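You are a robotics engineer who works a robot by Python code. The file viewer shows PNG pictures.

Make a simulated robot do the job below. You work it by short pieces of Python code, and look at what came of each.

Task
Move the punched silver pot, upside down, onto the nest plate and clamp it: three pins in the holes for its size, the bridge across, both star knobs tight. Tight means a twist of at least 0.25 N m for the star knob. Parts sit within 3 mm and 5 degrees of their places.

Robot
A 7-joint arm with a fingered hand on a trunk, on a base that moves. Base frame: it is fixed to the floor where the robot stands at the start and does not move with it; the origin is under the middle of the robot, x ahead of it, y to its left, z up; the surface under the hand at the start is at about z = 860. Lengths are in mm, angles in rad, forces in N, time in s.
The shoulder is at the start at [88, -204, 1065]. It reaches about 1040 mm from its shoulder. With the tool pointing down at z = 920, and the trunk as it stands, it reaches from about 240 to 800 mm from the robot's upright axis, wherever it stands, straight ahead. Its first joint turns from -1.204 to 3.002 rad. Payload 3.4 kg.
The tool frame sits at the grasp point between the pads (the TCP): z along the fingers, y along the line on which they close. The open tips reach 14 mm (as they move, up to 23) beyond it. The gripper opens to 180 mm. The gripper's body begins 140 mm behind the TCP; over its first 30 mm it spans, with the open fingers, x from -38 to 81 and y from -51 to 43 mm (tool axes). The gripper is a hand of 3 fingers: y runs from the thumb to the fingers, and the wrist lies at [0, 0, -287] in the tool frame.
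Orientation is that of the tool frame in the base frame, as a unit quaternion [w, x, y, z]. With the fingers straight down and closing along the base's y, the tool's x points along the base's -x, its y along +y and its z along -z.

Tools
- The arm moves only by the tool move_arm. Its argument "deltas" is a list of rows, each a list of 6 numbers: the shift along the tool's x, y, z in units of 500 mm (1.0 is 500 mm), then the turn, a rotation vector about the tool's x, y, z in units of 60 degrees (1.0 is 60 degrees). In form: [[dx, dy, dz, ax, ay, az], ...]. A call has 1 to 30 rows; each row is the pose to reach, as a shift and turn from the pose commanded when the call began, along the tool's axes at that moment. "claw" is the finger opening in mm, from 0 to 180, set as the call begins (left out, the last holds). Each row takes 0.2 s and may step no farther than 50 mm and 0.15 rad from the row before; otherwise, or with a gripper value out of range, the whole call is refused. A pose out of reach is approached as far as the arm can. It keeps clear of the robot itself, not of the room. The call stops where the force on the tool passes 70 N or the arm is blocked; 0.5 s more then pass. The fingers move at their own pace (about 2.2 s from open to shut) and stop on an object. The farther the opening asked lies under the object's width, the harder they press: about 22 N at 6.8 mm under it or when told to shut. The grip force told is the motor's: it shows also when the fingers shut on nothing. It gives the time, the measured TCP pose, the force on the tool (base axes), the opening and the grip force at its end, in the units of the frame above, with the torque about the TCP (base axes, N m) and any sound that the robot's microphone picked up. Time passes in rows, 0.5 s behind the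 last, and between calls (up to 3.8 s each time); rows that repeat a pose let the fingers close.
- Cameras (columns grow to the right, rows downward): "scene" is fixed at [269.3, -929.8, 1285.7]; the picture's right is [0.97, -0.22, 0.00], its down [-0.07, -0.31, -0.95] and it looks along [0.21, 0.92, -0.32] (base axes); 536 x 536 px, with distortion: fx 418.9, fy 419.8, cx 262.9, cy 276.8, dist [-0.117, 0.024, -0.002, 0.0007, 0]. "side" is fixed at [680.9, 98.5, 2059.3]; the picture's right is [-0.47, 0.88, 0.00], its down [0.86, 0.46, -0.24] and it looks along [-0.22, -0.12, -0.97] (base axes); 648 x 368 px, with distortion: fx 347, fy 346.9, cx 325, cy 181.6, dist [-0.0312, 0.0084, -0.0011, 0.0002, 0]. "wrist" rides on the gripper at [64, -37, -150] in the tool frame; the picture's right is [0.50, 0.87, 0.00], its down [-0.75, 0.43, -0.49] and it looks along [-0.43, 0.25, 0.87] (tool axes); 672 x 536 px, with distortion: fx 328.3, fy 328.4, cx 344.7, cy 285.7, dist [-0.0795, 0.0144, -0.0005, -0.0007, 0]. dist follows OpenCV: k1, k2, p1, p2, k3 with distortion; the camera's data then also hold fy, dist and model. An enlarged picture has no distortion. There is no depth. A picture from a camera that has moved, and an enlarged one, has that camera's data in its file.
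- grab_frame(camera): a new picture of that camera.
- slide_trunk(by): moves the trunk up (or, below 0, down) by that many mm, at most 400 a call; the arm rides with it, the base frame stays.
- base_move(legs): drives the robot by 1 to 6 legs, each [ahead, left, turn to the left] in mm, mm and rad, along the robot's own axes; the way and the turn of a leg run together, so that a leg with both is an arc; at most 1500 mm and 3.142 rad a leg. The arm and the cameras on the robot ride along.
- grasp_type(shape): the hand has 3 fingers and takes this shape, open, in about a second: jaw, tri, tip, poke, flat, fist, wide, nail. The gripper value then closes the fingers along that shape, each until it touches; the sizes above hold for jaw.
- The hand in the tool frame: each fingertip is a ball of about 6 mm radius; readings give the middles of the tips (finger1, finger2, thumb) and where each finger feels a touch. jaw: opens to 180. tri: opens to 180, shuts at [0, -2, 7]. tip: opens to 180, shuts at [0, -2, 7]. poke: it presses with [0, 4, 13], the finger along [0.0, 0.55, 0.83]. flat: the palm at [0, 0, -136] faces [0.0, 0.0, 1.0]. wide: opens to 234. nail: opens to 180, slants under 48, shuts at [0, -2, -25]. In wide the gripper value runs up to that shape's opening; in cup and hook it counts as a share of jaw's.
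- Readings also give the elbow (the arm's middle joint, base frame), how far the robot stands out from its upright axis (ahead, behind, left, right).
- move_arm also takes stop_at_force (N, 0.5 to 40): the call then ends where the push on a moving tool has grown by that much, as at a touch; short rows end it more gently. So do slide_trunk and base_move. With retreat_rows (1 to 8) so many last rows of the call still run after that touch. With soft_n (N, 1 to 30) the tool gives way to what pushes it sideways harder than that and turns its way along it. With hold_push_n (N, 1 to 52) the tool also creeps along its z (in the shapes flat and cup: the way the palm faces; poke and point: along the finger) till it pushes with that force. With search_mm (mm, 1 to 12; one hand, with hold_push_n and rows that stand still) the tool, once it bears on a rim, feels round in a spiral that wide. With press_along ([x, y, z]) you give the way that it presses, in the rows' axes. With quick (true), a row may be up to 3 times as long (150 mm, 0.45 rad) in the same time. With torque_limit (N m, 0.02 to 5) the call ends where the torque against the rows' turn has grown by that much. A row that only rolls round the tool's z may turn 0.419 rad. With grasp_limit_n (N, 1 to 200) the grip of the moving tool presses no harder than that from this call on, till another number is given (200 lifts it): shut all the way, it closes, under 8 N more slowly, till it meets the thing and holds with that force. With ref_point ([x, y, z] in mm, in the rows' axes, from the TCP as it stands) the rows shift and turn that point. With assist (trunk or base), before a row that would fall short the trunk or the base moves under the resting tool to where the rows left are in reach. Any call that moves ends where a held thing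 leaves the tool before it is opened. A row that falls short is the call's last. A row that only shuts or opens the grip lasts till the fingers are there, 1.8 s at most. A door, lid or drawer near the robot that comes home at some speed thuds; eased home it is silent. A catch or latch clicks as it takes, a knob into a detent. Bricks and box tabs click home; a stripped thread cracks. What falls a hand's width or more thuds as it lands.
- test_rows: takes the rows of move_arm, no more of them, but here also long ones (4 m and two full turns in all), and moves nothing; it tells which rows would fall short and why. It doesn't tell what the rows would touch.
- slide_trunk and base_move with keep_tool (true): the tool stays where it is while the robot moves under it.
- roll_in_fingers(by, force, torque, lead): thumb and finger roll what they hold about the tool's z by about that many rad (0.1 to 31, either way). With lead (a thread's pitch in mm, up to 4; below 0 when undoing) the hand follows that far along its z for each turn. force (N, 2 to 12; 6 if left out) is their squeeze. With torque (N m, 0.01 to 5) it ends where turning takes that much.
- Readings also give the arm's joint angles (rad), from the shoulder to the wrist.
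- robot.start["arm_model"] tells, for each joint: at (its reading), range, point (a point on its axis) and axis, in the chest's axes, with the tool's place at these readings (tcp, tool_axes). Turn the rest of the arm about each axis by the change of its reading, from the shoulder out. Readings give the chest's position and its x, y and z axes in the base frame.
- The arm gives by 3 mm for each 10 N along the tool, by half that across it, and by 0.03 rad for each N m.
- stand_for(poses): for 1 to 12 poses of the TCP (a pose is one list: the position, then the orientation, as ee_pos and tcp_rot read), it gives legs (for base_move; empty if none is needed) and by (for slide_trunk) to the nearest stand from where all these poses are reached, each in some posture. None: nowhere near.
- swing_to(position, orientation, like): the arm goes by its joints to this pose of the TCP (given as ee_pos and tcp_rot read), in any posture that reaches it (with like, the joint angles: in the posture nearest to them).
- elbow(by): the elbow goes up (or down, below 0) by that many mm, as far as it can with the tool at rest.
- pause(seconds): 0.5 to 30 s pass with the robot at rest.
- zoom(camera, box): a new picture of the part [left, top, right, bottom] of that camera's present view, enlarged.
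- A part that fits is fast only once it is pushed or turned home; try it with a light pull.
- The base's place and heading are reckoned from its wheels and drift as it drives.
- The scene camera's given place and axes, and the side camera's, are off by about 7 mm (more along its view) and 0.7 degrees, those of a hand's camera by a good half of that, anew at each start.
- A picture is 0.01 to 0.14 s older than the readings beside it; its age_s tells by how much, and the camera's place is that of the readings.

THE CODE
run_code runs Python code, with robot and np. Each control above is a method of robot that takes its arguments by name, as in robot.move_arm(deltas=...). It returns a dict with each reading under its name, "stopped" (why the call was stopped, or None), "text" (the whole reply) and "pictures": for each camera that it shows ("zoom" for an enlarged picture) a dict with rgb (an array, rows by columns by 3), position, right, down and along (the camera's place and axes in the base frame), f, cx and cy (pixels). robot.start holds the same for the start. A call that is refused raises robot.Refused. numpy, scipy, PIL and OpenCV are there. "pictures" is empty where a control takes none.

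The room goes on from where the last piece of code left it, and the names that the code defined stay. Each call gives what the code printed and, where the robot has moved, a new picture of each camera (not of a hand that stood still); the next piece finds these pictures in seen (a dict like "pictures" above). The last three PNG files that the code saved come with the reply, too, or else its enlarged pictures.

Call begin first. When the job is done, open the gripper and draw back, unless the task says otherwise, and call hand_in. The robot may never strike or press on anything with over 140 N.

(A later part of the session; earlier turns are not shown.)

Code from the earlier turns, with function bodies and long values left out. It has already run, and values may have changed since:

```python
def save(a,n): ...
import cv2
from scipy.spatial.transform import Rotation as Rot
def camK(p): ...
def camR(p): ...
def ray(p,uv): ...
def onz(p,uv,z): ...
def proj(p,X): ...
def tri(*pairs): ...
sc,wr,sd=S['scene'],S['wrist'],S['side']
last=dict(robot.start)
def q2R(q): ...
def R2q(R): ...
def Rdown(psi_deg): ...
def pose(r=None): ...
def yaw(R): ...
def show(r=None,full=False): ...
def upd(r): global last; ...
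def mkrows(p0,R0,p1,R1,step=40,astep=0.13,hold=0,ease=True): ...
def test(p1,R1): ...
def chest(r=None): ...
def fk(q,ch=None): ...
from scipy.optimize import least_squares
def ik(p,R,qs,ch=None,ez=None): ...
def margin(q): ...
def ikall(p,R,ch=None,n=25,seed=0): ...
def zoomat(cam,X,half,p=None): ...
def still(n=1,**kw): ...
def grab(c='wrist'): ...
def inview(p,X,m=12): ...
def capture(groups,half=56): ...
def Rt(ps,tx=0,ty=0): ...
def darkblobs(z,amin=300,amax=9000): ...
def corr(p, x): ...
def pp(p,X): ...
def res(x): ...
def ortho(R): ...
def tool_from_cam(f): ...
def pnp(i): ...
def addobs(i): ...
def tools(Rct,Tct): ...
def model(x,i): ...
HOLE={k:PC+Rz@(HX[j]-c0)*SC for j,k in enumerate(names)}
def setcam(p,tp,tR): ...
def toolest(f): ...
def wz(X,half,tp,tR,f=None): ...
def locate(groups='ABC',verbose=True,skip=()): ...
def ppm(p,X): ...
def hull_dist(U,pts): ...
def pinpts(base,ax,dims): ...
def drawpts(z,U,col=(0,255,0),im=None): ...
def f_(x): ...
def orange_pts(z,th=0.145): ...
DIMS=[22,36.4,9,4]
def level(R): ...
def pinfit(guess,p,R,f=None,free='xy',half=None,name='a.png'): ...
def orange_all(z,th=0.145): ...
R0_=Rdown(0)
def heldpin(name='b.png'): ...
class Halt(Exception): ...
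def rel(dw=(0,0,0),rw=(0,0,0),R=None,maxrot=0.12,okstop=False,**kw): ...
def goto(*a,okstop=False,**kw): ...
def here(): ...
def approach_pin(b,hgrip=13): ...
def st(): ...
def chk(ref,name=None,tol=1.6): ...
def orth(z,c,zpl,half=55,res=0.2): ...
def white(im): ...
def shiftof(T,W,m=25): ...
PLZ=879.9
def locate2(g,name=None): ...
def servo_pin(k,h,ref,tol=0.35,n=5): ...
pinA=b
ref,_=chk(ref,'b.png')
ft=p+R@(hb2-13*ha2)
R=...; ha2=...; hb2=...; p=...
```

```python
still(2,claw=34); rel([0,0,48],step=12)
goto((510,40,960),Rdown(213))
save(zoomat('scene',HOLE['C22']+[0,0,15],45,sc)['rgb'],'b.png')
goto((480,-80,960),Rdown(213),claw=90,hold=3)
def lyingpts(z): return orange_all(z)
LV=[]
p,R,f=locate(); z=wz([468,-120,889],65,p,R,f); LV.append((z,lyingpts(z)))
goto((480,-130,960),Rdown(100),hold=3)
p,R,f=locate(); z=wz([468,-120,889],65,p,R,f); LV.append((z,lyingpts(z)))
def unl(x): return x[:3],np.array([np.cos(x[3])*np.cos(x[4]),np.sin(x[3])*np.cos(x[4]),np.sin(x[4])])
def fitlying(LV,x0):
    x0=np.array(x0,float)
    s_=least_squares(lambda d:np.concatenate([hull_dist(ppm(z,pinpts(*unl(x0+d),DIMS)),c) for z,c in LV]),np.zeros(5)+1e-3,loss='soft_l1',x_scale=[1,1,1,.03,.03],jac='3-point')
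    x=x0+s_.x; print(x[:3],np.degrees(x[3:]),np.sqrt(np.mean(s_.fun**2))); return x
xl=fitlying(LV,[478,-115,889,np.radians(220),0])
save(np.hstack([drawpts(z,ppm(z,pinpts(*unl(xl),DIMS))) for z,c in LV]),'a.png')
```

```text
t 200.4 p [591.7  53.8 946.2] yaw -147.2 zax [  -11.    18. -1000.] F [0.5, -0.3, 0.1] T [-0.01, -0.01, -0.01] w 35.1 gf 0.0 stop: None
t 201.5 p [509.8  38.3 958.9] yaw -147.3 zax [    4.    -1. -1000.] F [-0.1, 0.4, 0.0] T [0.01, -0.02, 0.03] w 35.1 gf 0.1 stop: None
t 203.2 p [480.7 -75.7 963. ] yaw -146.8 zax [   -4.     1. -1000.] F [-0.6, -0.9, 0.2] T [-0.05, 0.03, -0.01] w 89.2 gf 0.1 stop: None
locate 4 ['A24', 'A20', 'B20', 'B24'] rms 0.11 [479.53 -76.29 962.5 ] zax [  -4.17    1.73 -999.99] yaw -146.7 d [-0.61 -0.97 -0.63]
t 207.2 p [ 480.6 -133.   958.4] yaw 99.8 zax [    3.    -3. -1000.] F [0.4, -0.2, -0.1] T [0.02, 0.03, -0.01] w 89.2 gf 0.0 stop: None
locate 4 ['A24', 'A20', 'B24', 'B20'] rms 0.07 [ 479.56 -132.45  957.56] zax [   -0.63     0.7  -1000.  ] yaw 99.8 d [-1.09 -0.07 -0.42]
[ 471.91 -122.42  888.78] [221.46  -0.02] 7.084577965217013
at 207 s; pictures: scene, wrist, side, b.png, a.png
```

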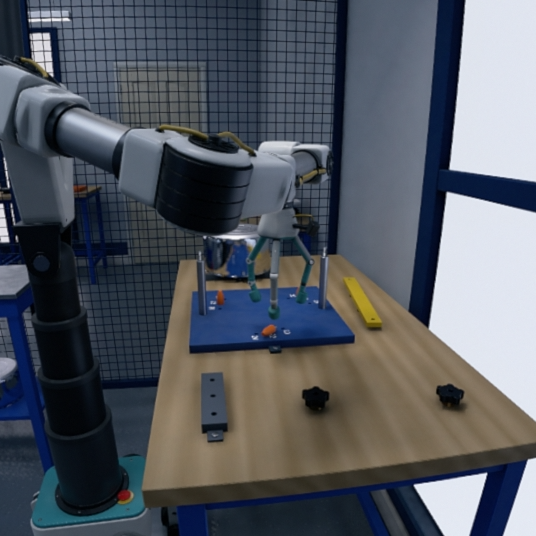

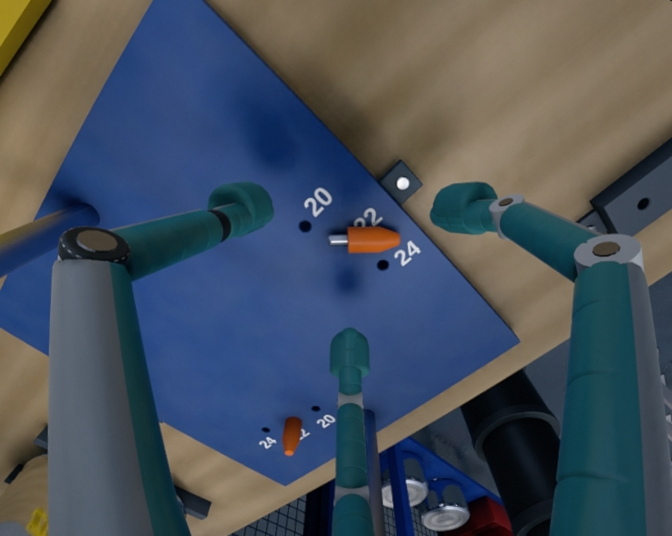

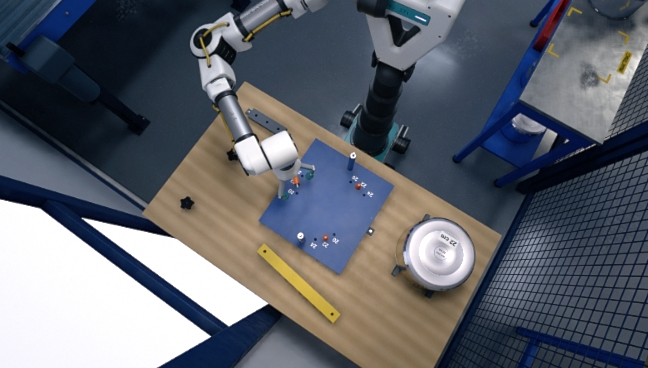

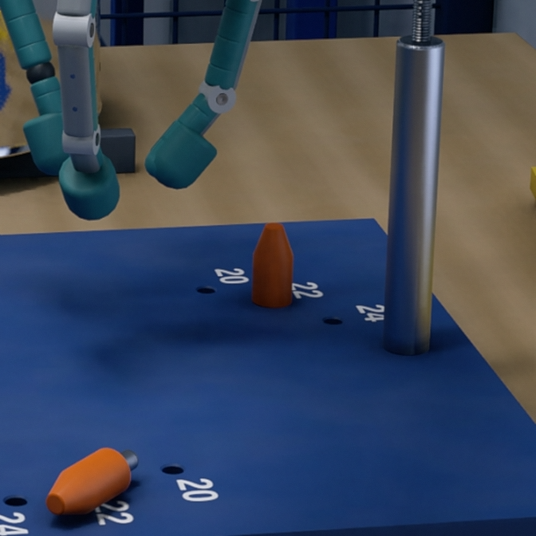

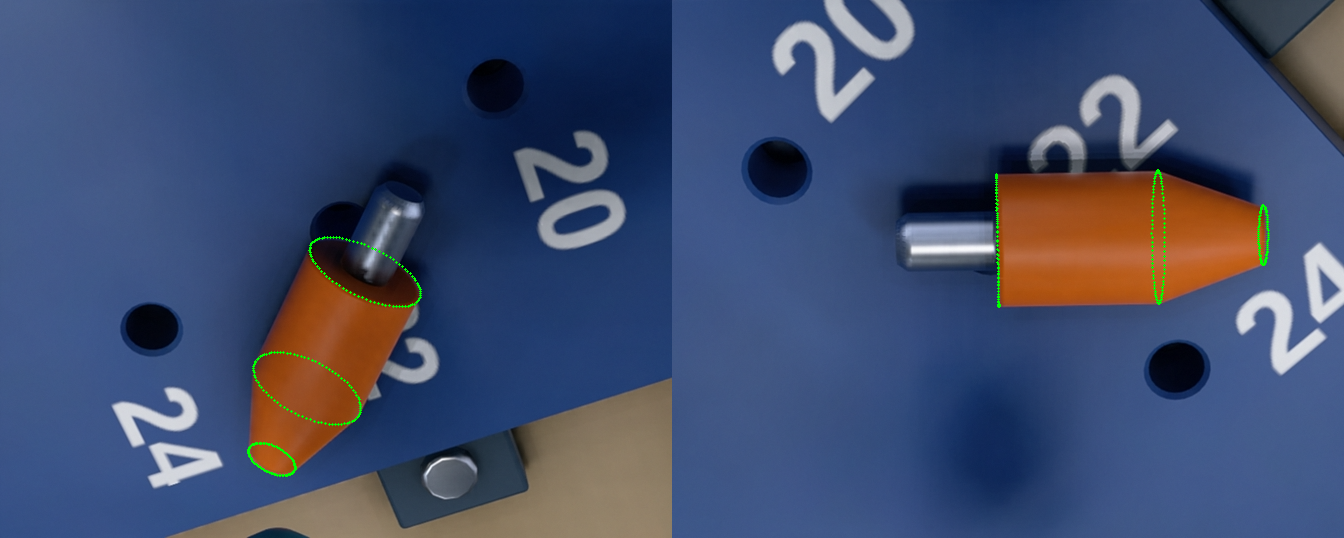

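```python
def Rpick(az,t):
    u=np.array([np.cos(np.radians(az)),np.sin(np.radians(az)),0]);t=np.radians(t);k=np.array([0,0,1.])
    z=-u*np.sin(t)-k*np.cos(t);y=u*np.cos(t)-k*np.sin(t); return np.c_[np.cross(y,z),y,z]
PP=np.array([0,7.7,7])
lb,lu=unl(xl); AZ=np.degrees(xl[3])
qn=np.array(last['joint angles']); print(qn)
q=qn
for t in (0,15,30,45,55,60):
    R=Rpick(AZ,t); P=lb+14.5*lu-R@PP; q,e,el=ik(P,R,q); print(t,q,e,el,fk(q)[2][5].round())
for t in (45,30,15,0,-15,-30,-35):
    R=Rpick(AZ,t); P=lb+14.5*lu-R@PP+[0,0,25]; q,e,el=ik(P,R,q); print(t,q,e,el,fk(q)[2][5].round())
```

```text
[ 1.15  0.74 -1.28  1.75 -1.88  1.63  0.79]
0 [ 1.1   0.73 -1.38  1.73 -1.94  1.5   0.25] 0.0 [ 299. -440. 1219.] [ 467. -127. 1183.]
15 [ 1.02  0.91 -1.34  1.93 -2.03  1.24  0.28] 0.0 [ 247. -492. 1221.] [ 410. -178. 1175.]
30 [ 0.9   1.08 -1.32  2.05 -2.17  0.91  0.31] 0.0 [ 190. -532. 1228.] [ 356. -225. 1147.]
45 [ 0.74  1.2  -1.29  2.1  -2.39  0.54  0.41] 0.0 [ 141. -555. 1234.] [ 309. -266. 1102.]
55 [ 0.53  1.23 -1.16  2.11 -2.64  0.32  0.56] 0.0 [ 111. -560. 1224.] [ 284. -289. 1064.]
60 [ 0.35  1.23 -1.01  2.1  -2.79  0.23  0.64] 0.0 [  91. -560. 1211.] [ 273. -298. 1043.]
45 [ 0.6   1.21 -1.09  2.14 -2.3   0.61  0.31] 0.0 [ 126. -557. 1227.] [ 309. -266. 1127.]
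30 [ 0.77  1.08 -1.11  2.09 -2.14  1.01  0.26] 0.0 [ 177. -532. 1213.] [ 356. -225. 1172.]
15 [ 0.92  0.9  -1.16  1.96 -2.04  1.35  0.25] 0.0 [ 237. -491. 1204.] [ 410. -178. 1200.]
0 [ 1.03  0.72 -1.22  1.76 -1.97  1.62  0.23] 0.0 [ 292. -439. 1202.] [ 467. -127. 1208.]
-15 [ 1.1   0.54 -1.29  1.51 -1.93  1.83  0.19] 0.0 [ 334. -379. 1204.] [ 524.  -77. 1196.]
-30 [ 1.15  0.36 -1.36  1.21 -1.91  2.    0.11] 0.0 [ 363. -314. 1205.] [ 576.  -30. 1165.]
-35 [ 1.2   0.3  -1.47  1.09 -1.84  2.01  0.08] 0.0 [ 374. -291. 1218.] [ 592.  -16. 1150.]
at 207 s; pictures: none, as the robot has not moved
```

```python
T=55
goto((445,-70,960),Rdown(131.5),claw=28)
Rp=Rpick(AZ,T)
goto((440,-70,925),Rp,astep=0.1,hold=2); print(last['joint angles'],last['elbow'],last['fingertips'])
rel([0,0,-35],step=2,hold=0,stop_at_force=2.5,okstop=True)
p,R=pose(); print([ (p+R@np.array(t_)) for t_ in last['fingertips']],last.get('touch'))
save(zoomat('scene',p,45,sc)['rgb'],'a.png')
p,R,f=locate(); print([ (p+R@np.array(t_)) for t_ in last['fingertips']])
rel([0,0,25],step=12)
```

```text
t 208.9 p [446.4 -69.5 960.6] yaw 131.6 zax [   -2.     1. -1000.] F [0.1, -0.4, 1.0] T [-0.02, -0.03, 0.03] w 28.8 gf 0.0 stop: None
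t 211.5 p [438.6 -70.8 925.5] yaw 131.5 zax [ 612.  544. -574.] F [0.7, 0.3, -0.6] T [-0.02, -0.02, 0.0] w 28.6 gf 0.0 stop: None
[0.588, 1.138, -1.197, 2.272, -2.817, 0.576, 0.749] [132.2, -539.3, 1201.6] [[18.5, 9.9, 7.4], [-17.0, 9.7, 6.7], [-0.5, -20.6, 7.9]]
t 215.2 p [438.  -71.2 898.8] yaw 131.4 zax [ 613.  542. -576.] F [0.3, -1.2, 1.7] T [-0.03, 0.0, -0.01] w 27.5 gf 0.0 stop: stopped in row 16: the force on the tool changed by as much as was asked; the commanded pose now lies on the row's line, as far along as the tool got
[array([449.83, -84.36, 886.32]), array([426.1 , -57.69, 886.69]), array([451.4, -58.7, 911.1])] [[19.9, 15.1, 11.5], [-21.0, 15.8, 10.1], None]
locate 5 ['A20', 'B20', 'B24', 'C20', 'C24'] rms 0.02 [437.17 -70.51 898.98] zax [ 612.88  539.41 -577.42] yaw 131.7 d [-0.77 -0.37 -0.49]
[array([449.01, -83.71, 886.57]), array([425.27, -57.05, 886.79]), array([450.55, -57.95, 911.23])]
t 216.4 p [437.  -71.8 922.7] yaw 131.4 zax [ 613.  542. -576.] F [0.4, 0.0, 0.4] T [-0.01, 0.03, 0.04] w 28.8 gf 0.3 stop: None
at 216 s; pictures: scene, wrist, side, a.png
```

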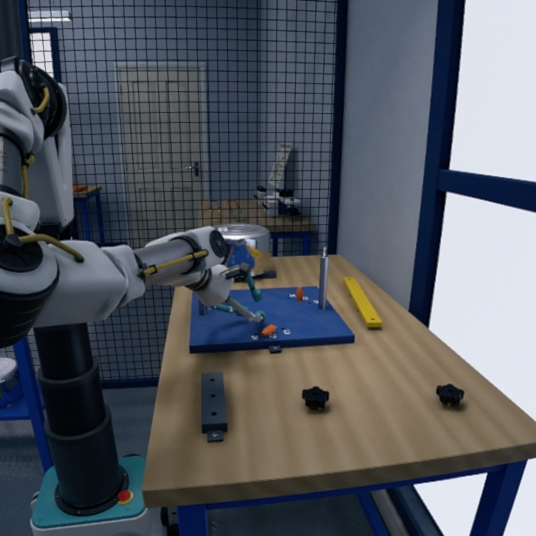

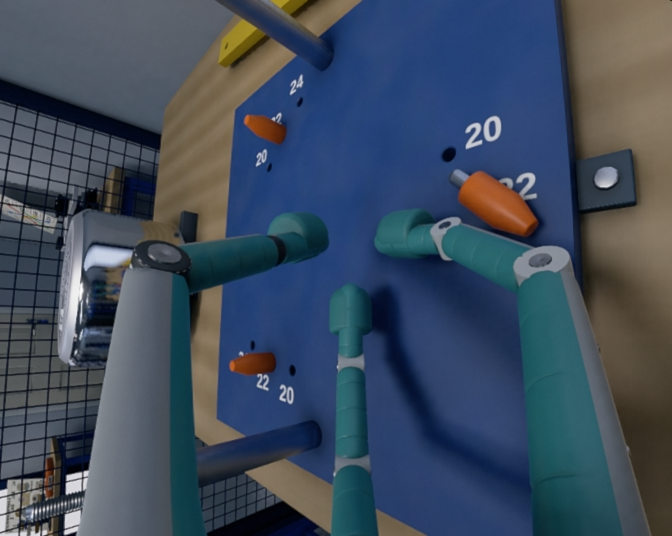

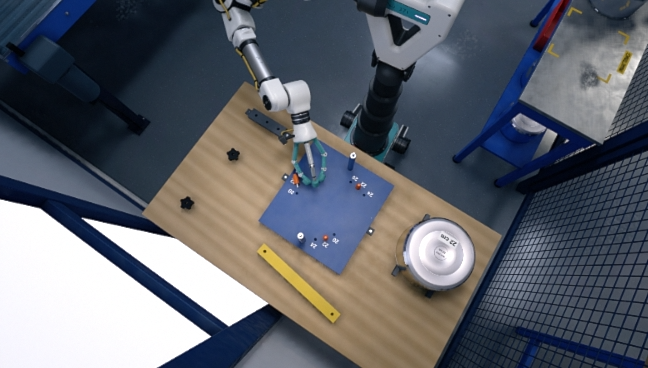

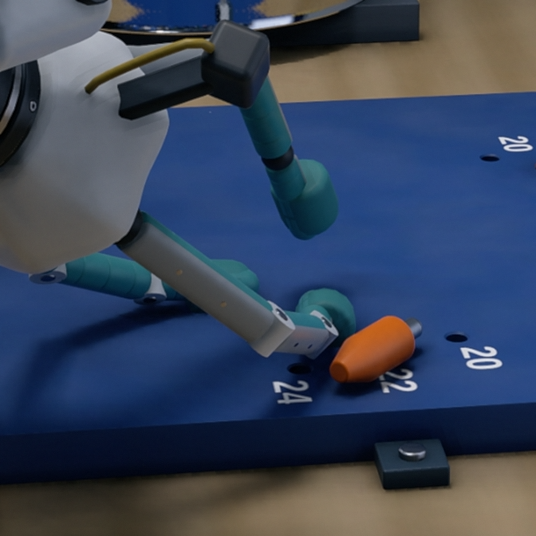

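```python
PP=np.array([0,7.5,7])
p,R,f=locate(); z=wz(lb+14*lu,65,p,R,f); x1=fitlying([(z,lyingpts(z))],xl)
assert np.linalg.norm(x1[:2]-xl[:2])<3
tgt=lb+14.5*lu; tgt[2]=888.9
def servo_pt(pt_tool,target,Rgoal=None,tol=0.6,n=4,loc=None,step=8,maxd=80,**kw):
    for i in range(n+1):
        p,R=(loc or (lambda:locate(verbose=False)))()[:2]
        e=np.array(target)-(p+R@pt_tool); rw=np.zeros(3) if Rgoal is None else Rot.from_matrix(Rgoal@R.T).as_rotvec()
        print('  e',e,'rot deg',np.degrees(rw))
        if np.linalg.norm(e)>maxd: raise Halt('far')
        if (np.linalg.norm(e)<tol and np.linalg.norm(rw)<0.012) or i==n: break
        if np.linalg.norm(rw)<0.008: rw*=0
        d=e+R@pt_tool-Rot.from_rotvec(rw).as_matrix()@R@pt_tool
        rel(d*(1 if np.linalg.norm(d)>2 else 0.7),rw,R,step=step,hold=3,verbose=False,**kw)
    return p,R
rel([0,0,8],claw=33)
p,R=servo_pt(PP,tgt+[0,0,28],Rp,tol=1.2,n=2,step=15)
p,R=servo_pt(PP,tgt+[0,0,12],Rp,tol=1.0,n=2)
save(zoomat('scene',p,45,sc)['rgb'],'a.png')
```

```text
locate 5 ['A20', 'B20', 'B24', 'C20', 'C24'] rms 0.02 [436.82 -70.6  923.22] zax [ 612.53  539.34 -577.86] yaw 131.7 d [-0.59  0.58  0.34]
[ 471.87 -122.34  887.8 ] [221.5    2.38] 0.6048263520554142
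t 217.2 p [437.9 -71.  931.4] yaw 131.4 zax [ 613.  542. -576.] F [0.2, 0.4, -0.5] T [0.01, -0.05, 0.0] w 33.5 gf 0.0 stop: None
  e [ 22.76 -62.52  -4.38] rot deg [ 0.31 -0.08 -0.03]
  e [ 0.73 -1.    1.59] rot deg [ 0.3  -0.1  -0.08]
  e [-0.34 -0.44 -0.95] rot deg [ 0.23 -0.11 -0.1 ]
  e [ -0.32  -0.44 -16.96] rot deg [ 0.23 -0.11 -0.09]
  e [0.33 0.58 0.22] rot deg [ 0.3  -0.07 -0.03]
at 222 s; pictures: scene, wrist, side, a.png
```

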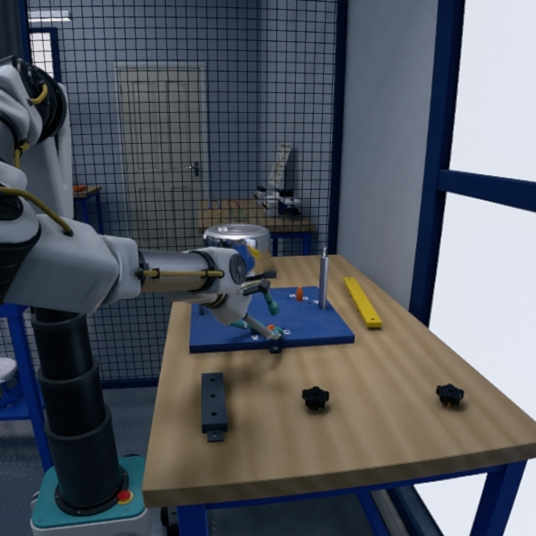

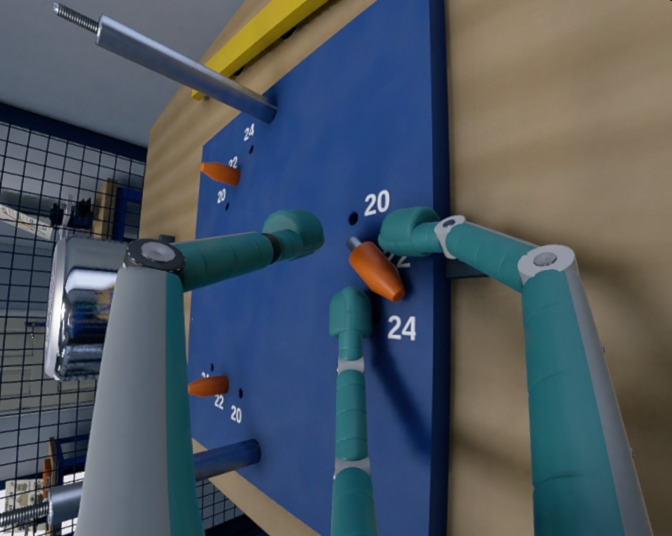

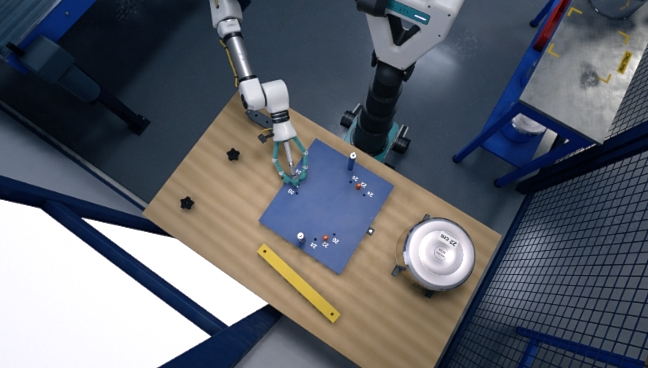

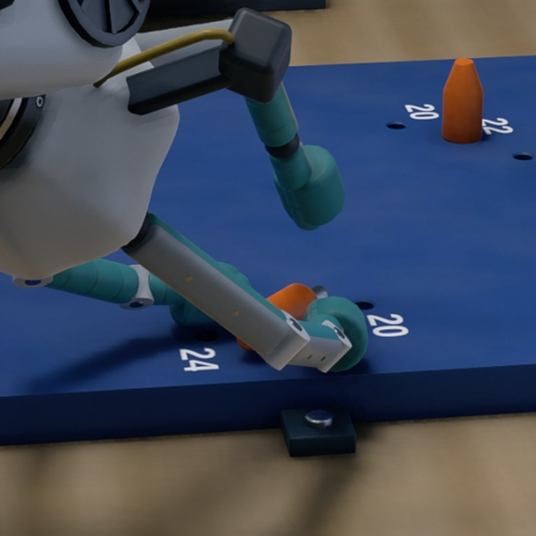

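```python
p,R=servo_pt(PP,tgt+[0,0,3.5],Rp,tol=0.8,n=2,step=4)
still(2,claw=27)
p,R=servo_pt(PP,tgt+[0,0,0.0],Rp,tol=0.7,n=3,step=2); show(); st()
z=wz(lb+14*lu,56,p,R); save(z['rgb'],'a.png')
still(5,claw=15,grasp_limit_n=4); show(); st()
p,R,f=locate(); z=wz(lb+14*lu,56,p,R); save(z['rgb'],'b.png')
```

```text
e [ 0.33  0.57 -8.27] rot deg [ 0.29 -0.07 -0.03]
  e [-0.99  0.15  0.13] rot deg [ 0.31 -0.04 -0.01]
  e [ 0.08  0.63 -0.58] rot deg [ 0.3  -0.05 -0.01]
  e [-0.    0.75 -4.06] rot deg [ 0.32 -0.06 -0.01]
  e [ 0.71 -0.24 -0.57] rot deg [ 0.31 -0.06 -0.01]
  e [ 0.27 -0.06 -0.5 ] rot deg [ 0.33 -0.08 -0.01]
t 227.7 p [ 461.3 -132.3  898.7] yaw 131.4 zax [ 613.  542. -576.] F [0.0, -0.7, 0.2] T [0.01, 0.03, 0.02] w 27.8 gf 0.1 stop: None
27.8 0.1 [[17.2, 9.4, 6.7], [-16.8, 9.5, 7.2], [-1.1, -20.6, 6.9]] None
t 229.5 p [ 461.4 -132.2  898.6] yaw 131.4 zax [ 613.  542. -576.] F [-0.2, -0.1, 0.6] T [-0.01, -0.02, -0.01] w 17.0 gf 0.2 stop: None
17.0 0.2 [[14.0, 7.3, 7.4], [-13.0, 6.3, 8.5], [-0.2, -13.8, 6.7]] [[8.9, 7.1, 7.4], [-8.9, 6.9, 8.0], None]
locate 4 ['A20', 'B20', 'C20', 'C24'] rms 0.02 [ 459.73 -132.72  899.48] zax [ 613.32  539.   -577.33] yaw 131.7 d [-1.8  -0.64 -0.31]
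at 230 s; pictures: scene, wrist, side, a.png, b.png
```

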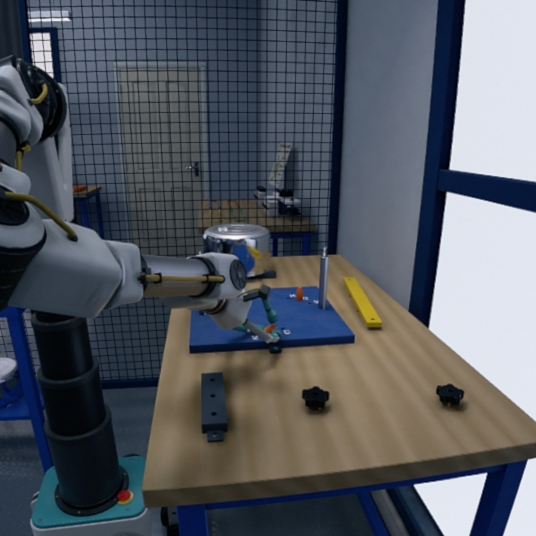

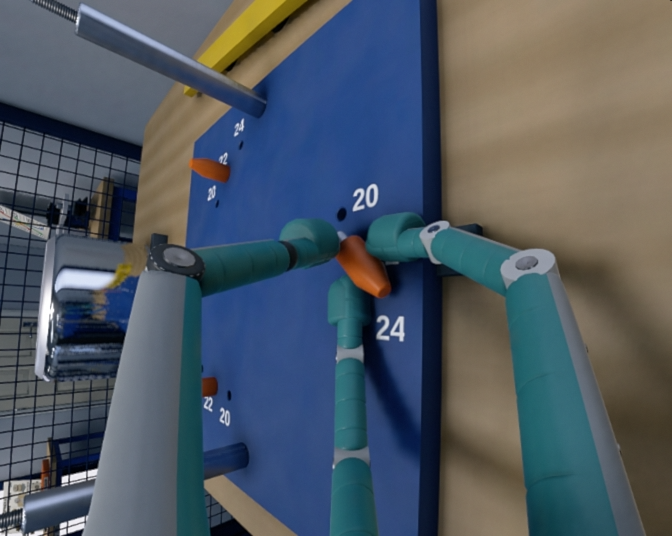

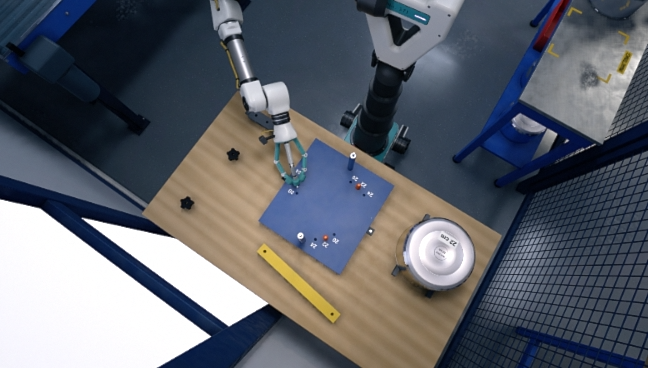

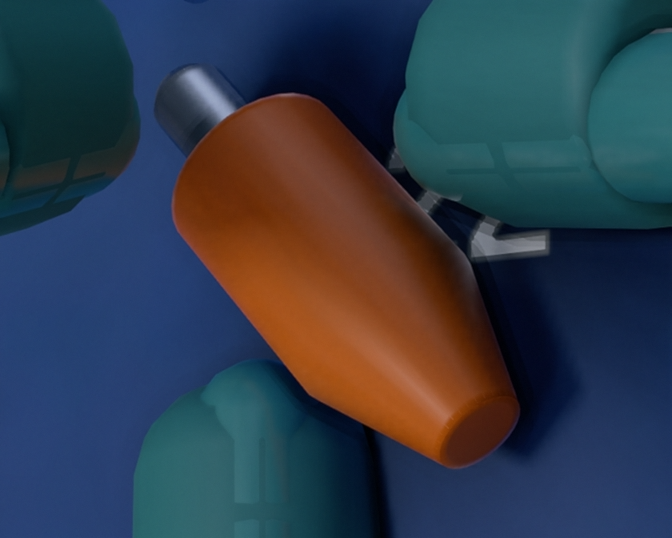

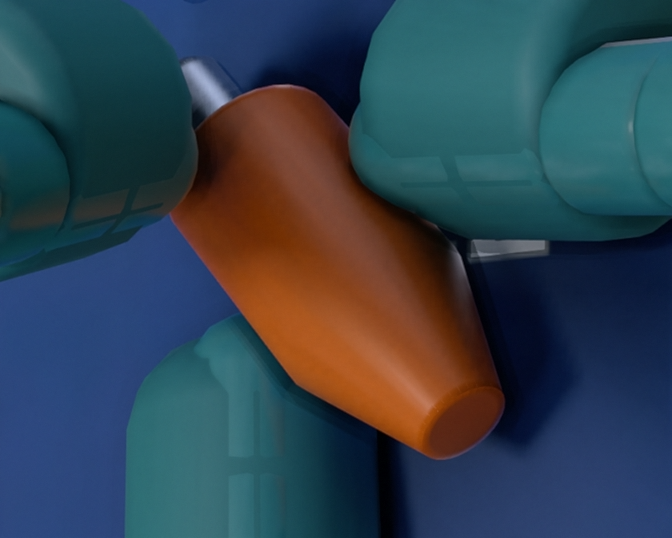

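```python
def heldpin2(b0,a0,name='b.png',half=56):
    # general pose of the held pin in the tool frame
    Rr=Rot.align_vectors([R0_@a0],[[0,0,1.]])[0].as_matrix()
    z=wz(R0_@(b0+12*a0),half,np.zeros(3),R0_); c=orange_all(z)
    def un(x):
        a=Rr@np.array([x[3],x[4],1.]); return x[:3],a/np.linalg.norm(a)
    x=np.r_[R0_@b0,0,0.]
    h=cv2.convexHull(c.astype(np.float32))[:,0]; keep=hull_dist(h.astype(float),c)>-1.5
    for it in range(5):
        s_=least_squares(lambda d:hull_dist(ppm(z,pinpts(*un(x+d),DIMS)),c[keep]),np.zeros(5)+1e-3,loss='cauchy',f_scale=[10,3,1.5,1,1][it],x_scale=[1,1,1,.03,.03],jac='3-point')
        x=x+s_.x; keep=np.abs(hull_dist(ppm(z,pinpts(*un(x),DIMS)),c))<[8,5,3,2,2][it]
    b,a=un(x); 
    if name: save(drawpts(z,c[keep],(255,255,255),drawpts(z,ppm(z,pinpts(b,a,DIMS)))),name)
    b=R0_.T@b;a=R0_.T@a
    print('held: base',b,'axis',a,'pitch %.1f'%np.degrees(np.arctan2(a[1],-a[2])),'pinch along %.1f'%((np.array([0,7,7.5])-b)@a),'off',np.cross(np.array([0,7,7.5])-b,a),'rms %.2f'%np.sqrt(np.mean(s_.fun**2)),keep.sum(),len(c))
    return b,a
hb,ha=heldpin2(R.T@(lb-p),R.T@lu,None)
still(4,claw=12,grasp_limit_n=4); st(); hb,ha=heldpin2(hb,ha,'a.png')
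rel([0,0,6],step=2); st(); hb,ha=heldpin2(hb,ha)
save(zoomat('scene',p,45,sc)['rgb'],'c.png')
```

```text
held: base [ 0.58 -0.64 20.2 ] axis [ 0.01  0.52 -0.85] pitch 31.3 pinch along 14.8 off [ 0.08 -0.64 -0.39] rms 0.79 301 475
15.8 4.0 [[13.4, 6.2, 7.0], [-13.0, 5.1, 6.7], [0.4, -10.9, 6.4]] [[8.9, 6.0, 6.5], [-8.7, 5.1, 6.9], [-0.6, -6.8, 8.9]]
held: base [ 0.28 -1.91 20.05] axis [ 0.01  0.5  -0.87] pitch 30.0 pinch along 15.3 off [-1.44 -0.39 -0.25] rms 0.76 261 472
t 231.8 p [ 462.5 -134.3  904.7] yaw 131.4 zax [ 613.  542. -576.] F [0.5, 0.3, 0.2] T [0.02, -0.02, 0.0] w 15.4 gf 3.4 stop: None
15.4 3.4 [[13.4, 4.9, 6.8], [-13.3, 4.8, 8.3], [0.4, -10.9, 6.4]] [[9.8, 4.7, 7.3], [-9.1, 5.2, 7.2], [-0.1, -5.5, 9.6]]
held: base [ 0.51 -2.02 20.39] axis [ 0.    0.51 -0.86] pitch 30.7 pinch along 15.7 off [-1.18 -0.48 -0.29] rms 0.66 245 472
at 232 s; pictures: scene, wrist, side, a.png, b.png, c.png
```

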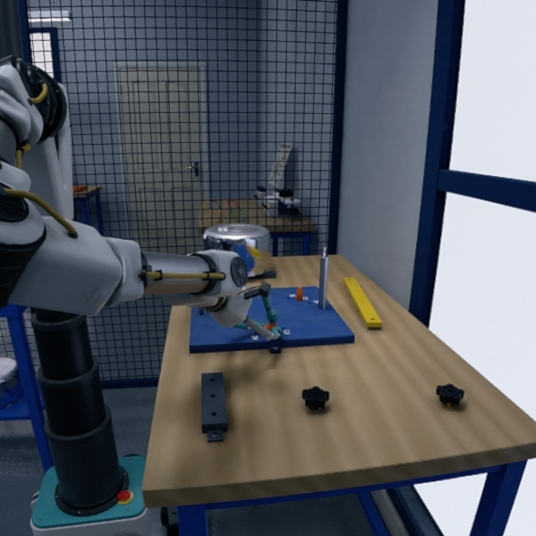

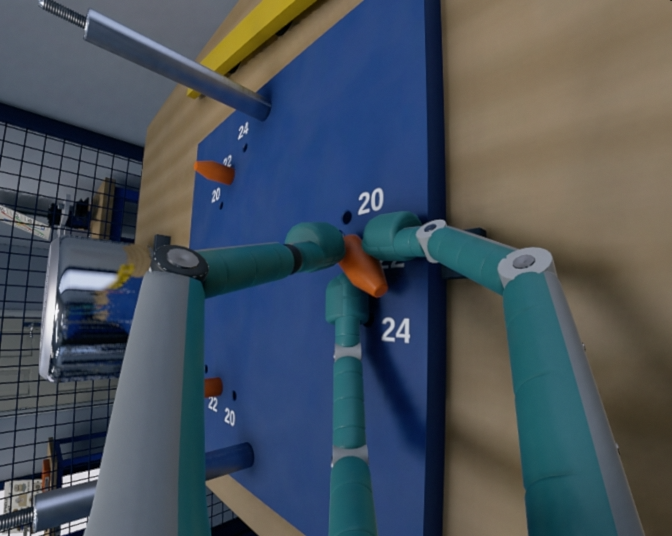

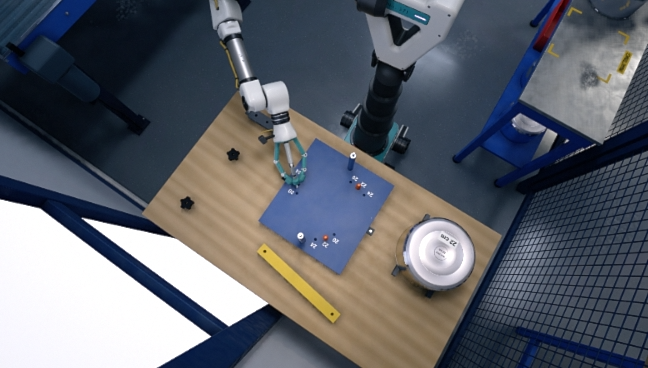

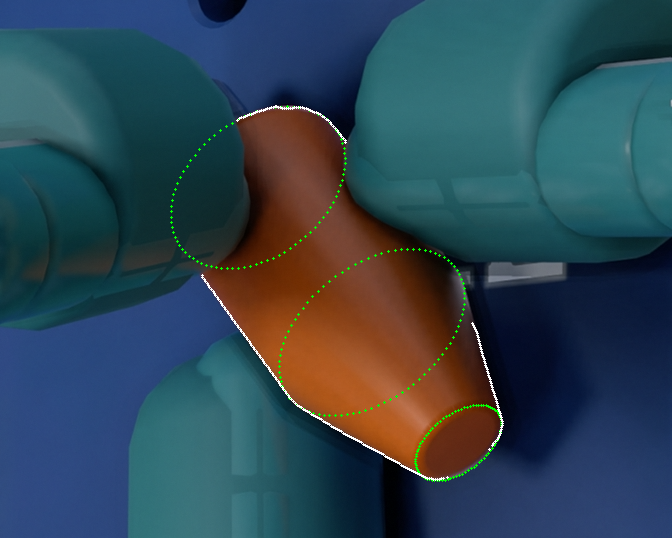

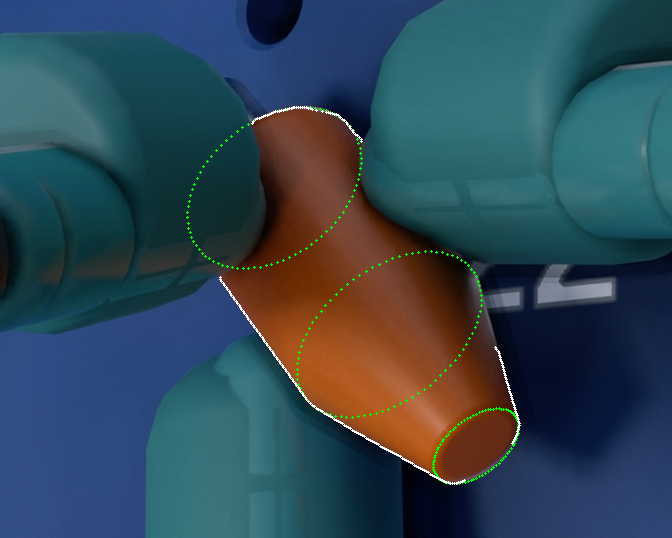

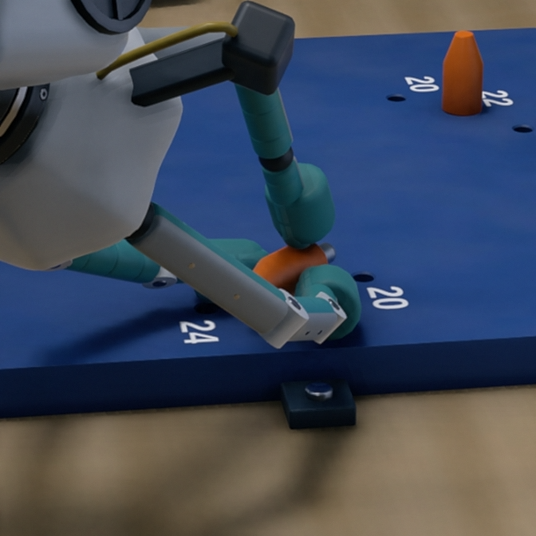

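```python
SH=13.8
def chk2(hb,ha,name=None):
    b,a=heldpin2(hb,ha,name)
    if np.linalg.norm(b-hb)>3 or np.linalg.norm(a-ha)>0.15 or last['gripper_width']<10: raise Halt('pin moved in hand')
    return b,a
for t,c in [(45,(468,-118,900)),(25,(472,-110,908)),(5,(472,-110,912))]:
    Rg=Rpick(AZ,t); goto(np.array(c)-Rg@np.array([0,5,7.5]),Rg,step=8,astep=0.07); hb,ha=chk2(hb,ha,'b.png'); st()
print(last['joint angles'])
for az in (AZ,AZ+40,AZ+80,AZ-40,AZ-80):
    Rg=Rpick(az,-31); P=np.array([470,-119,900]); print(az,*ik(P,Rg,np.array(last['joint angles']))); test(P,Rg)
```

```text
t 233.2 p [ 465.2 -118.3  908.1] yaw 131.3 zax [ 530.  466. -708.] F [0.4, -0.7, -0.6] T [-0.01, 0.0, 0.01] w 15.9 gf 4.5 stop: None
held: base [ 0.15 -1.64 21.01] axis [ 0.02  0.51 -0.86] pitch 30.7 pinch along 16.0 off [-0.53 -0.45 -0.28] rms 0.70 271 467
15.9 4.5 [[13.0, 6.5, 6.6], [-13.4, 5.4, 6.3], [0.4, -10.9, 6.4]] [[8.7, 6.3, 6.6], [-8.8, 6.0, 6.9], [-0.8, -6.2, 9.7]]
t 234.9 p [ 473.3 -108.7  917.8] yaw 131.6 zax [ 319.  281. -905.] F [0.3, 0.1, -0.7] T [0.02, -0.01, 0.0] w 16.1 gf 3.9 stop: None
held: base [ 0.03 -1.59 21.61] axis [-0.01  0.52 -0.85] pitch 31.3 pinch along 16.5 off [-0.    0.06  0.04] rms 0.61 279 472
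16.1 3.9 [[13.0, 6.5, 6.6], [-13.4, 5.4, 6.3], [-0.6, -9.3, 5.8]] [[8.7, 6.0, 6.5], [-9.3, 6.4, 7.1], [0.1, -6.3, 9.6]]
t 236.8 p [ 475.5 -106.4  920.5] yaw 131.4 zax [  60.   56. -997.] F [-0.4, 0.3, 0.3] T [0.05, -0.03, 0.01] w 16.0 gf 3.7 stop: None
held: base [ 0.07 -1.45 21.08] axis [ 0.01  0.5  -0.86] pitch 30.2 pinch along 16.0 off [-0.47 -0.26 -0.16] rms 0.66 281 466
16.0 3.7 [[13.0, 6.5, 6.6], [-13.4, 5.4, 6.3], [-0.6, -9.3, 5.8]] [[8.3, 5.5, 6.9], [-8.7, 6.3, 7.0], [0.7, -5.4, 9.1]]
[0.923, 0.698, -1.087, 1.799, -2.058, 1.62, 0.223]
221.45529724729565 [ 1.12  0.32 -1.34  1.15 -1.96  2.01  0.08] 0.0 [ 362. -300. 1193.]
every row is in reach
fingertips at the last pose, as now bent (base frame): [[472.0, -135.0, 896.0], [455.0, -116.0, 896.0], [474.0, -116.0, 889.0]]
261.4552972472957 [ 1.14  0.33 -1.45  1.44 -2.16  2.   -0.36] 0.0 [ 364. -303. 1199.]
every row is in reach
fingertips at the last pose, as now bent (base frame): [[481.0, -131.0, 896.0], [456.0, -127.0, 896.0], [471.0, -114.0, 889.0]]
301.4552972472957 [ 1.23  0.43 -1.64  1.79 -2.29  1.84 -0.75] 0.0 [ 363. -340. 1228.]
every row is in reach
fingertips at the last pose, as now bent (base frame): [[485.0, -121.0, 897.0], [463.0, -134.0, 896.0], [467.0, -115.0, 889.0]]
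181.45529724729565 [ 0.98  0.4  -1.06  1.08 -1.88  1.99  0.58] 0.0 [ 335. -332. 1162.]
every row is in reach
fingertips at the last pose, as now bent (base frame): [[461.0, -133.0, 896.0], [461.0, -107.0, 896.0], [475.0, -120.0, 889.0]]
141.45529724729565 [ 0.84  0.59 -0.91  1.25 -1.7   1.77  1.18] 0.0 [ 283. -400. 1142.]
every row is in reach
fingertips at the last pose, as now bent (base frame): [[455.0, -125.0, 896.0], [471.0, -104.0, 897.0], [474.0, -123.0, 889.0]]
at 237 s; pictures: scene, wrist, side, b.png
```

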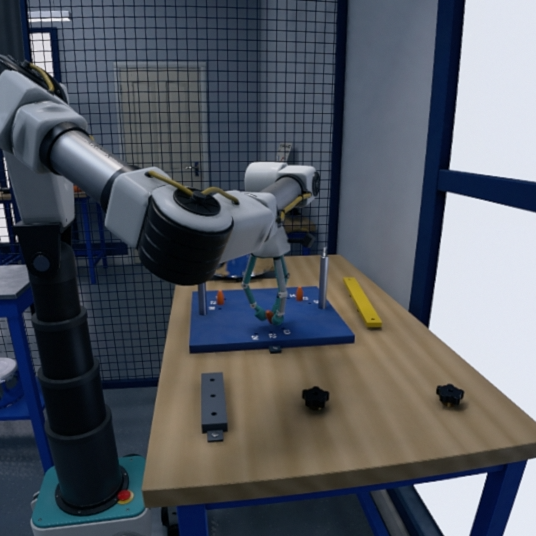

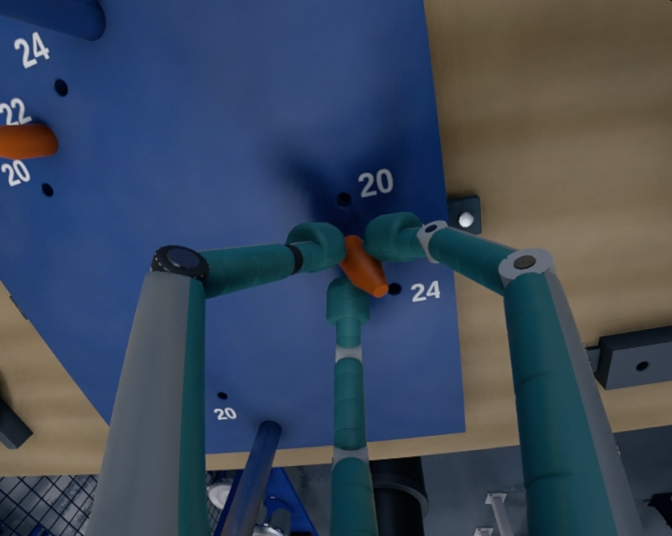

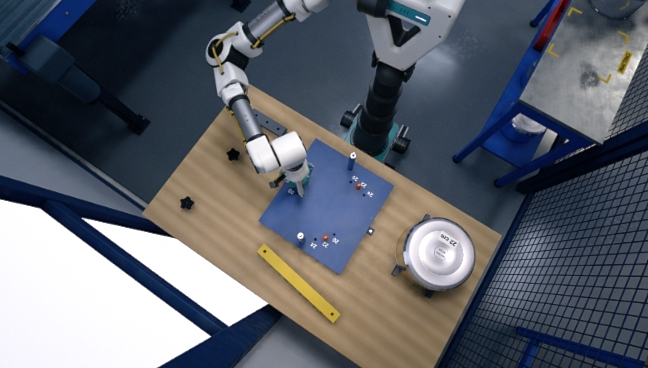

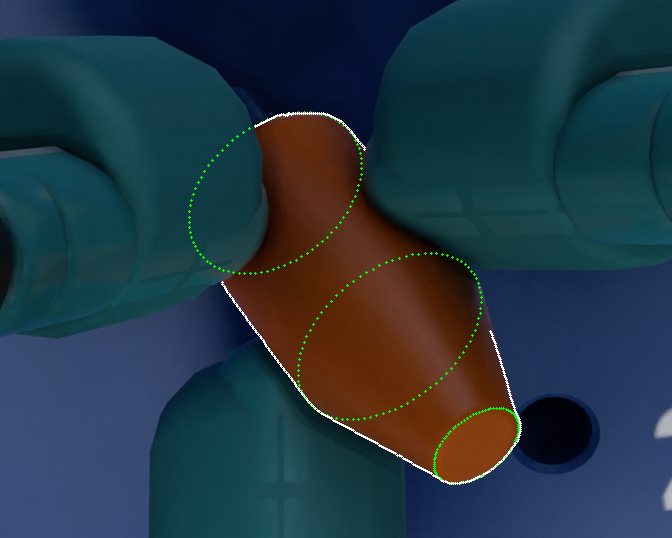

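```python
for az,t,c in [(185,-12,(471,-115,915)),(150,-30.5,(470,-119,918))]:
    Rg=Rpick(az,t); goto(np.array(c)-Rg@np.array([0,5,7.5]),Rg,step=8,astep=0.08); hb,ha=chk2(hb,ha,'b.png'); st()
print(last['joint angles'])
for i in range(5):
    hb,ha=chk2(hb,ha); foot_t=hb-SH*ha
    p,R,f=locate(skip=('A22',)); p2,R2,s_=locate2('A','a.png')
    foot=p+R@foot_t; ax=R@ha; e=np.array([*HOLE['A22'][:2],PLZ+2.5])-foot; rw=np.cross(ax,[0,0,1.])
    print(' foot err',e,'tilt',np.degrees(ax[:2]),'alt',p2+R2@foot_t-foot)
    if np.linalg.norm(e)>15: raise Halt('far')
    if (np.linalg.norm(e[:2])<0.6 and abs(e[2])<1.2 and np.linalg.norm(rw)<0.02) or i==4: break
    if np.linalg.norm(rw)<0.015: rw*=0
    d=e+R@foot_t-Rot.from_rotvec(rw).as_matrix()@R@foot_t
    rel(d*(1 if np.linalg.norm(d)>2 else 0.7),rw,R,step=5,hold=3,verbose=False)
save(zoomat('scene',HOLE['A22']+[0,0,15],45,sc)['rgb'],'c.png')
```

```text
t 239.1 p [ 476.7 -114.2  919.5] yaw 95.0 zax [-202.  -14. -979.] F [-0.1, 0.2, 0.1] T [-0.01, 0.01, -0.01] w 16.0 gf 4.2 stop: None
held: base [-0.62 -1.2  22.9 ] axis [ 0.    0.52 -0.85] pitch 31.6 pinch along 17.4 off [1.09 0.46 0.29] rms 0.58 287 465
16.0 4.2 [[13.0, 6.5, 6.6], [-13.4, 5.4, 6.3], [-0.6, -9.3, 5.8]] [[9.5, 6.0, 7.1], [-9.1, 5.6, 8.1], [0.5, -5.4, 8.9]]
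t 242.4 p [ 476.7 -124.5  922.3] yaw 60.2 zax [-440.  255. -861.] F [-0.8, -0.5, 0.2] T [-0.02, 0.01, 0.0] w 13.9 gf 4.0 stop: None
held: base [-0.49 -0.88 23.2 ] axis [-0.01  0.48 -0.88] pitch 28.6 pinch along 17.6 off [0.61 0.6  0.32] rms 0.64 309 479
13.9 4.0 [[13.0, 6.5, 6.6], [-12.6, 4.9, 7.0], [-0.6, -9.3, 5.8]] [[8.9, 6.1, 7.5], [-8.2, 5.8, 6.8], [0.5, -5.0, 9.5]]
[0.958, 0.585, -1.042, 1.218, -1.634, 1.798, 1.072]
held: base [-0.45 -0.87 23.2 ] axis [-0.01  0.48 -0.88] pitch 28.6 pinch along 17.5 off [0.61 0.56 0.3 ] rms 0.61 305 478
locate 4 ['A24', 'B24', 'B20', 'C20'] rms 0.04 [ 477.33 -123.75  922.99] zax [-440.61  256.03 -860.41] yaw 60.4 d [ 0.38  0.3  -0.04]
 foot err [ 2.47 -1.43 -6.4 ] tilt [ 1.95 -0.69] alt [ 0.09 -0.11  0.02]
held: base [-0.65 -0.86 23.16] axis [ 0.01  0.51 -0.86] pitch 30.7 pinch along 17.5 off [1.24 0.42 0.26] rms 0.54 310 479
locate 3 ['B24', 'B20', 'C20'] rms 0.01 [ 479.18 -124.87  916.73] zax [-414.28  244.24 -876.77] yaw 60.5 d [-0.35  0.03 -0.05]
 foot err [-1.1   0.01  0.17] tilt [-2.16  0.15] alt [-0.15 -0.19  0.04]
held: base [-0.62 -0.89 23.08] axis [ 0.01  0.51 -0.86] pitch 30.7 pinch along 17.4 off [1.16 0.41 0.26] rms 0.55 310 479
locate 3 ['B24', 'B20', 'C20'] rms 0.01 [ 478.27 -124.7   916.9 ] zax [-443.35  242.21 -863.01] yaw 59.9 d [-0.06 -0.09  0.71]
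 foot err [ 0.93 -0.02 -0.33] tilt [-0.2   0.32] alt [-0.41  0.25 -0.72]
held: base [-0.64 -0.87 23.1 ] axis [ 0.01  0.51 -0.86] pitch 30.7 pinch along 17.4 off [1.19 0.42 0.26] rms 0.55 309 479
locate 3 ['B24', 'B20', 'C20'] rms 0.01 [ 479.68 -124.84  916.41] zax [-442.24  243.3  -863.26] yaw 59.9 d [0.34 0.32 0.49]
 foot err [-0.51  0.06  0.18] tilt [-0.25  0.28] alt [-0.16  0.19 -0.51]
at 245 s; pictures: scene, wrist, side, b.png, a.png, c.png
```

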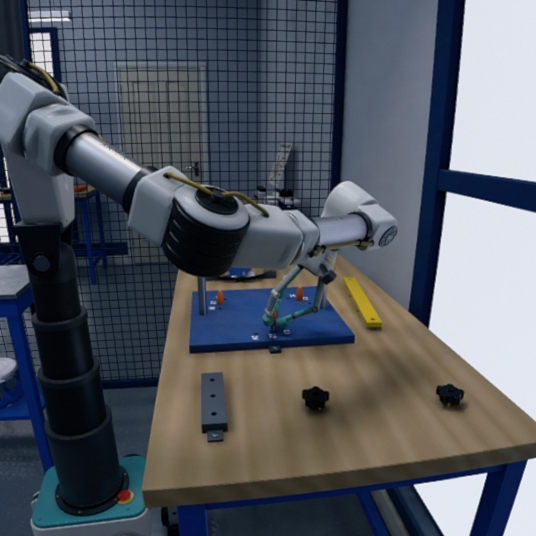

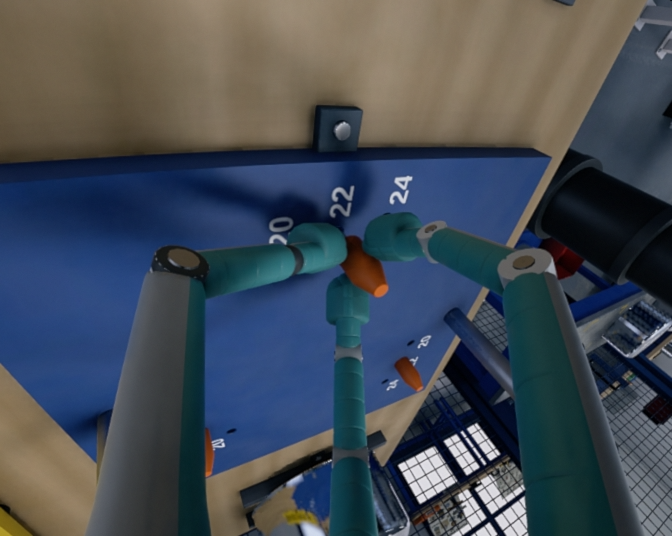

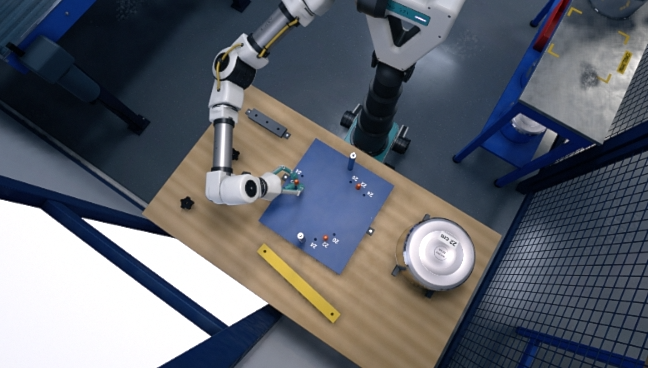

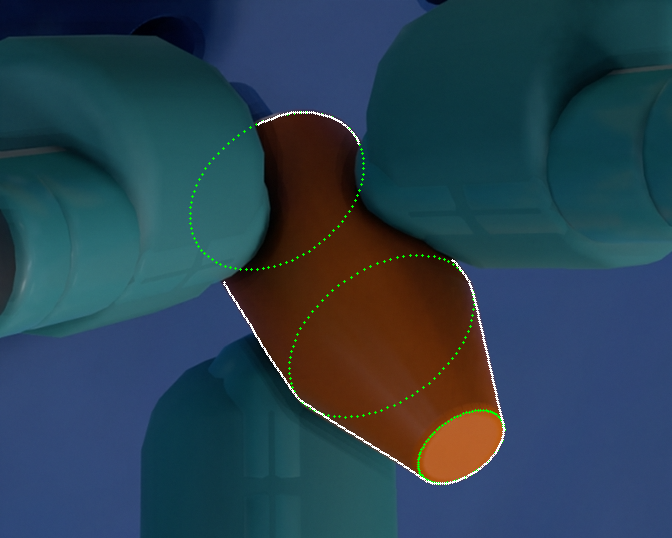

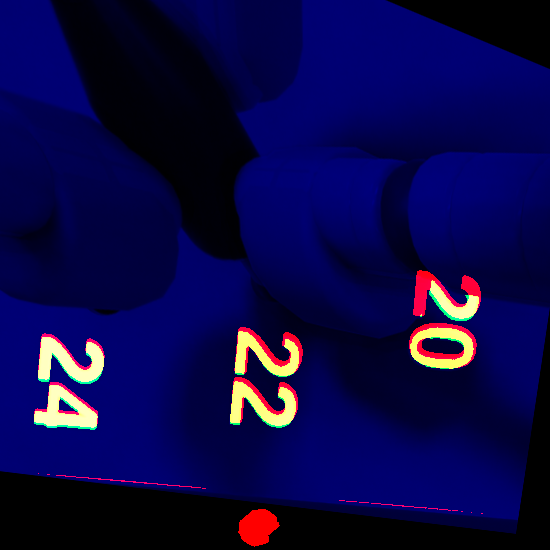

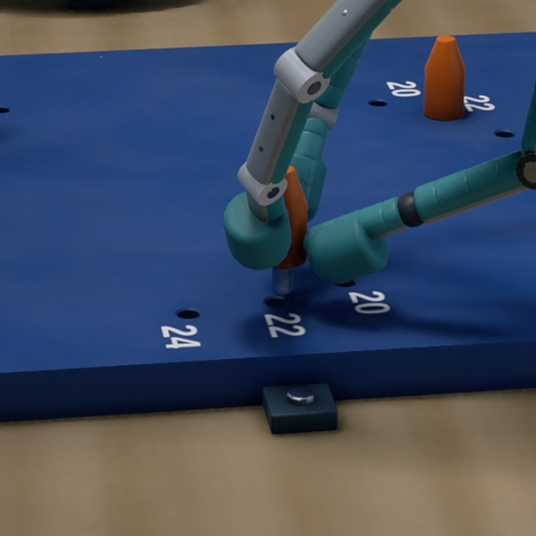

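```python
zs=zoomat('scene',HOLE['A22']+[0,0,15],45,sc); zs2=zoomat('scene',HOLE['B22']+[0,0,15],45,sc); zs3=zoomat('scene',HOLE['C22']+[0,0,15],45,sc)
ob=[]
for z in (zs,zs2,zs3):
    bl=darkblobs(z,60,900); 
    for uv,ax in bl:
        k=min(HOLE,key=lambda k:np.linalg.norm(ppm(z,HOLE[k][None])[0]-uv)); print(k,uv,ppm(z,HOLE[k][None])[0]-uv)
        ob.append((k,z,uv))
save(np.hstack([zs['rgb'],zs2['rgb']]),'a.png')
```

```text
A24 [187.36 313.99] [-8.78  1.2 ]
C20 [313.66  87.95] [58.85 11.47]
A24 [491.5  477.05] [-8.82  1.17]
C20 [141.7  274.86] [58.65 11.49]
at 245 s; pictures: a.png
```

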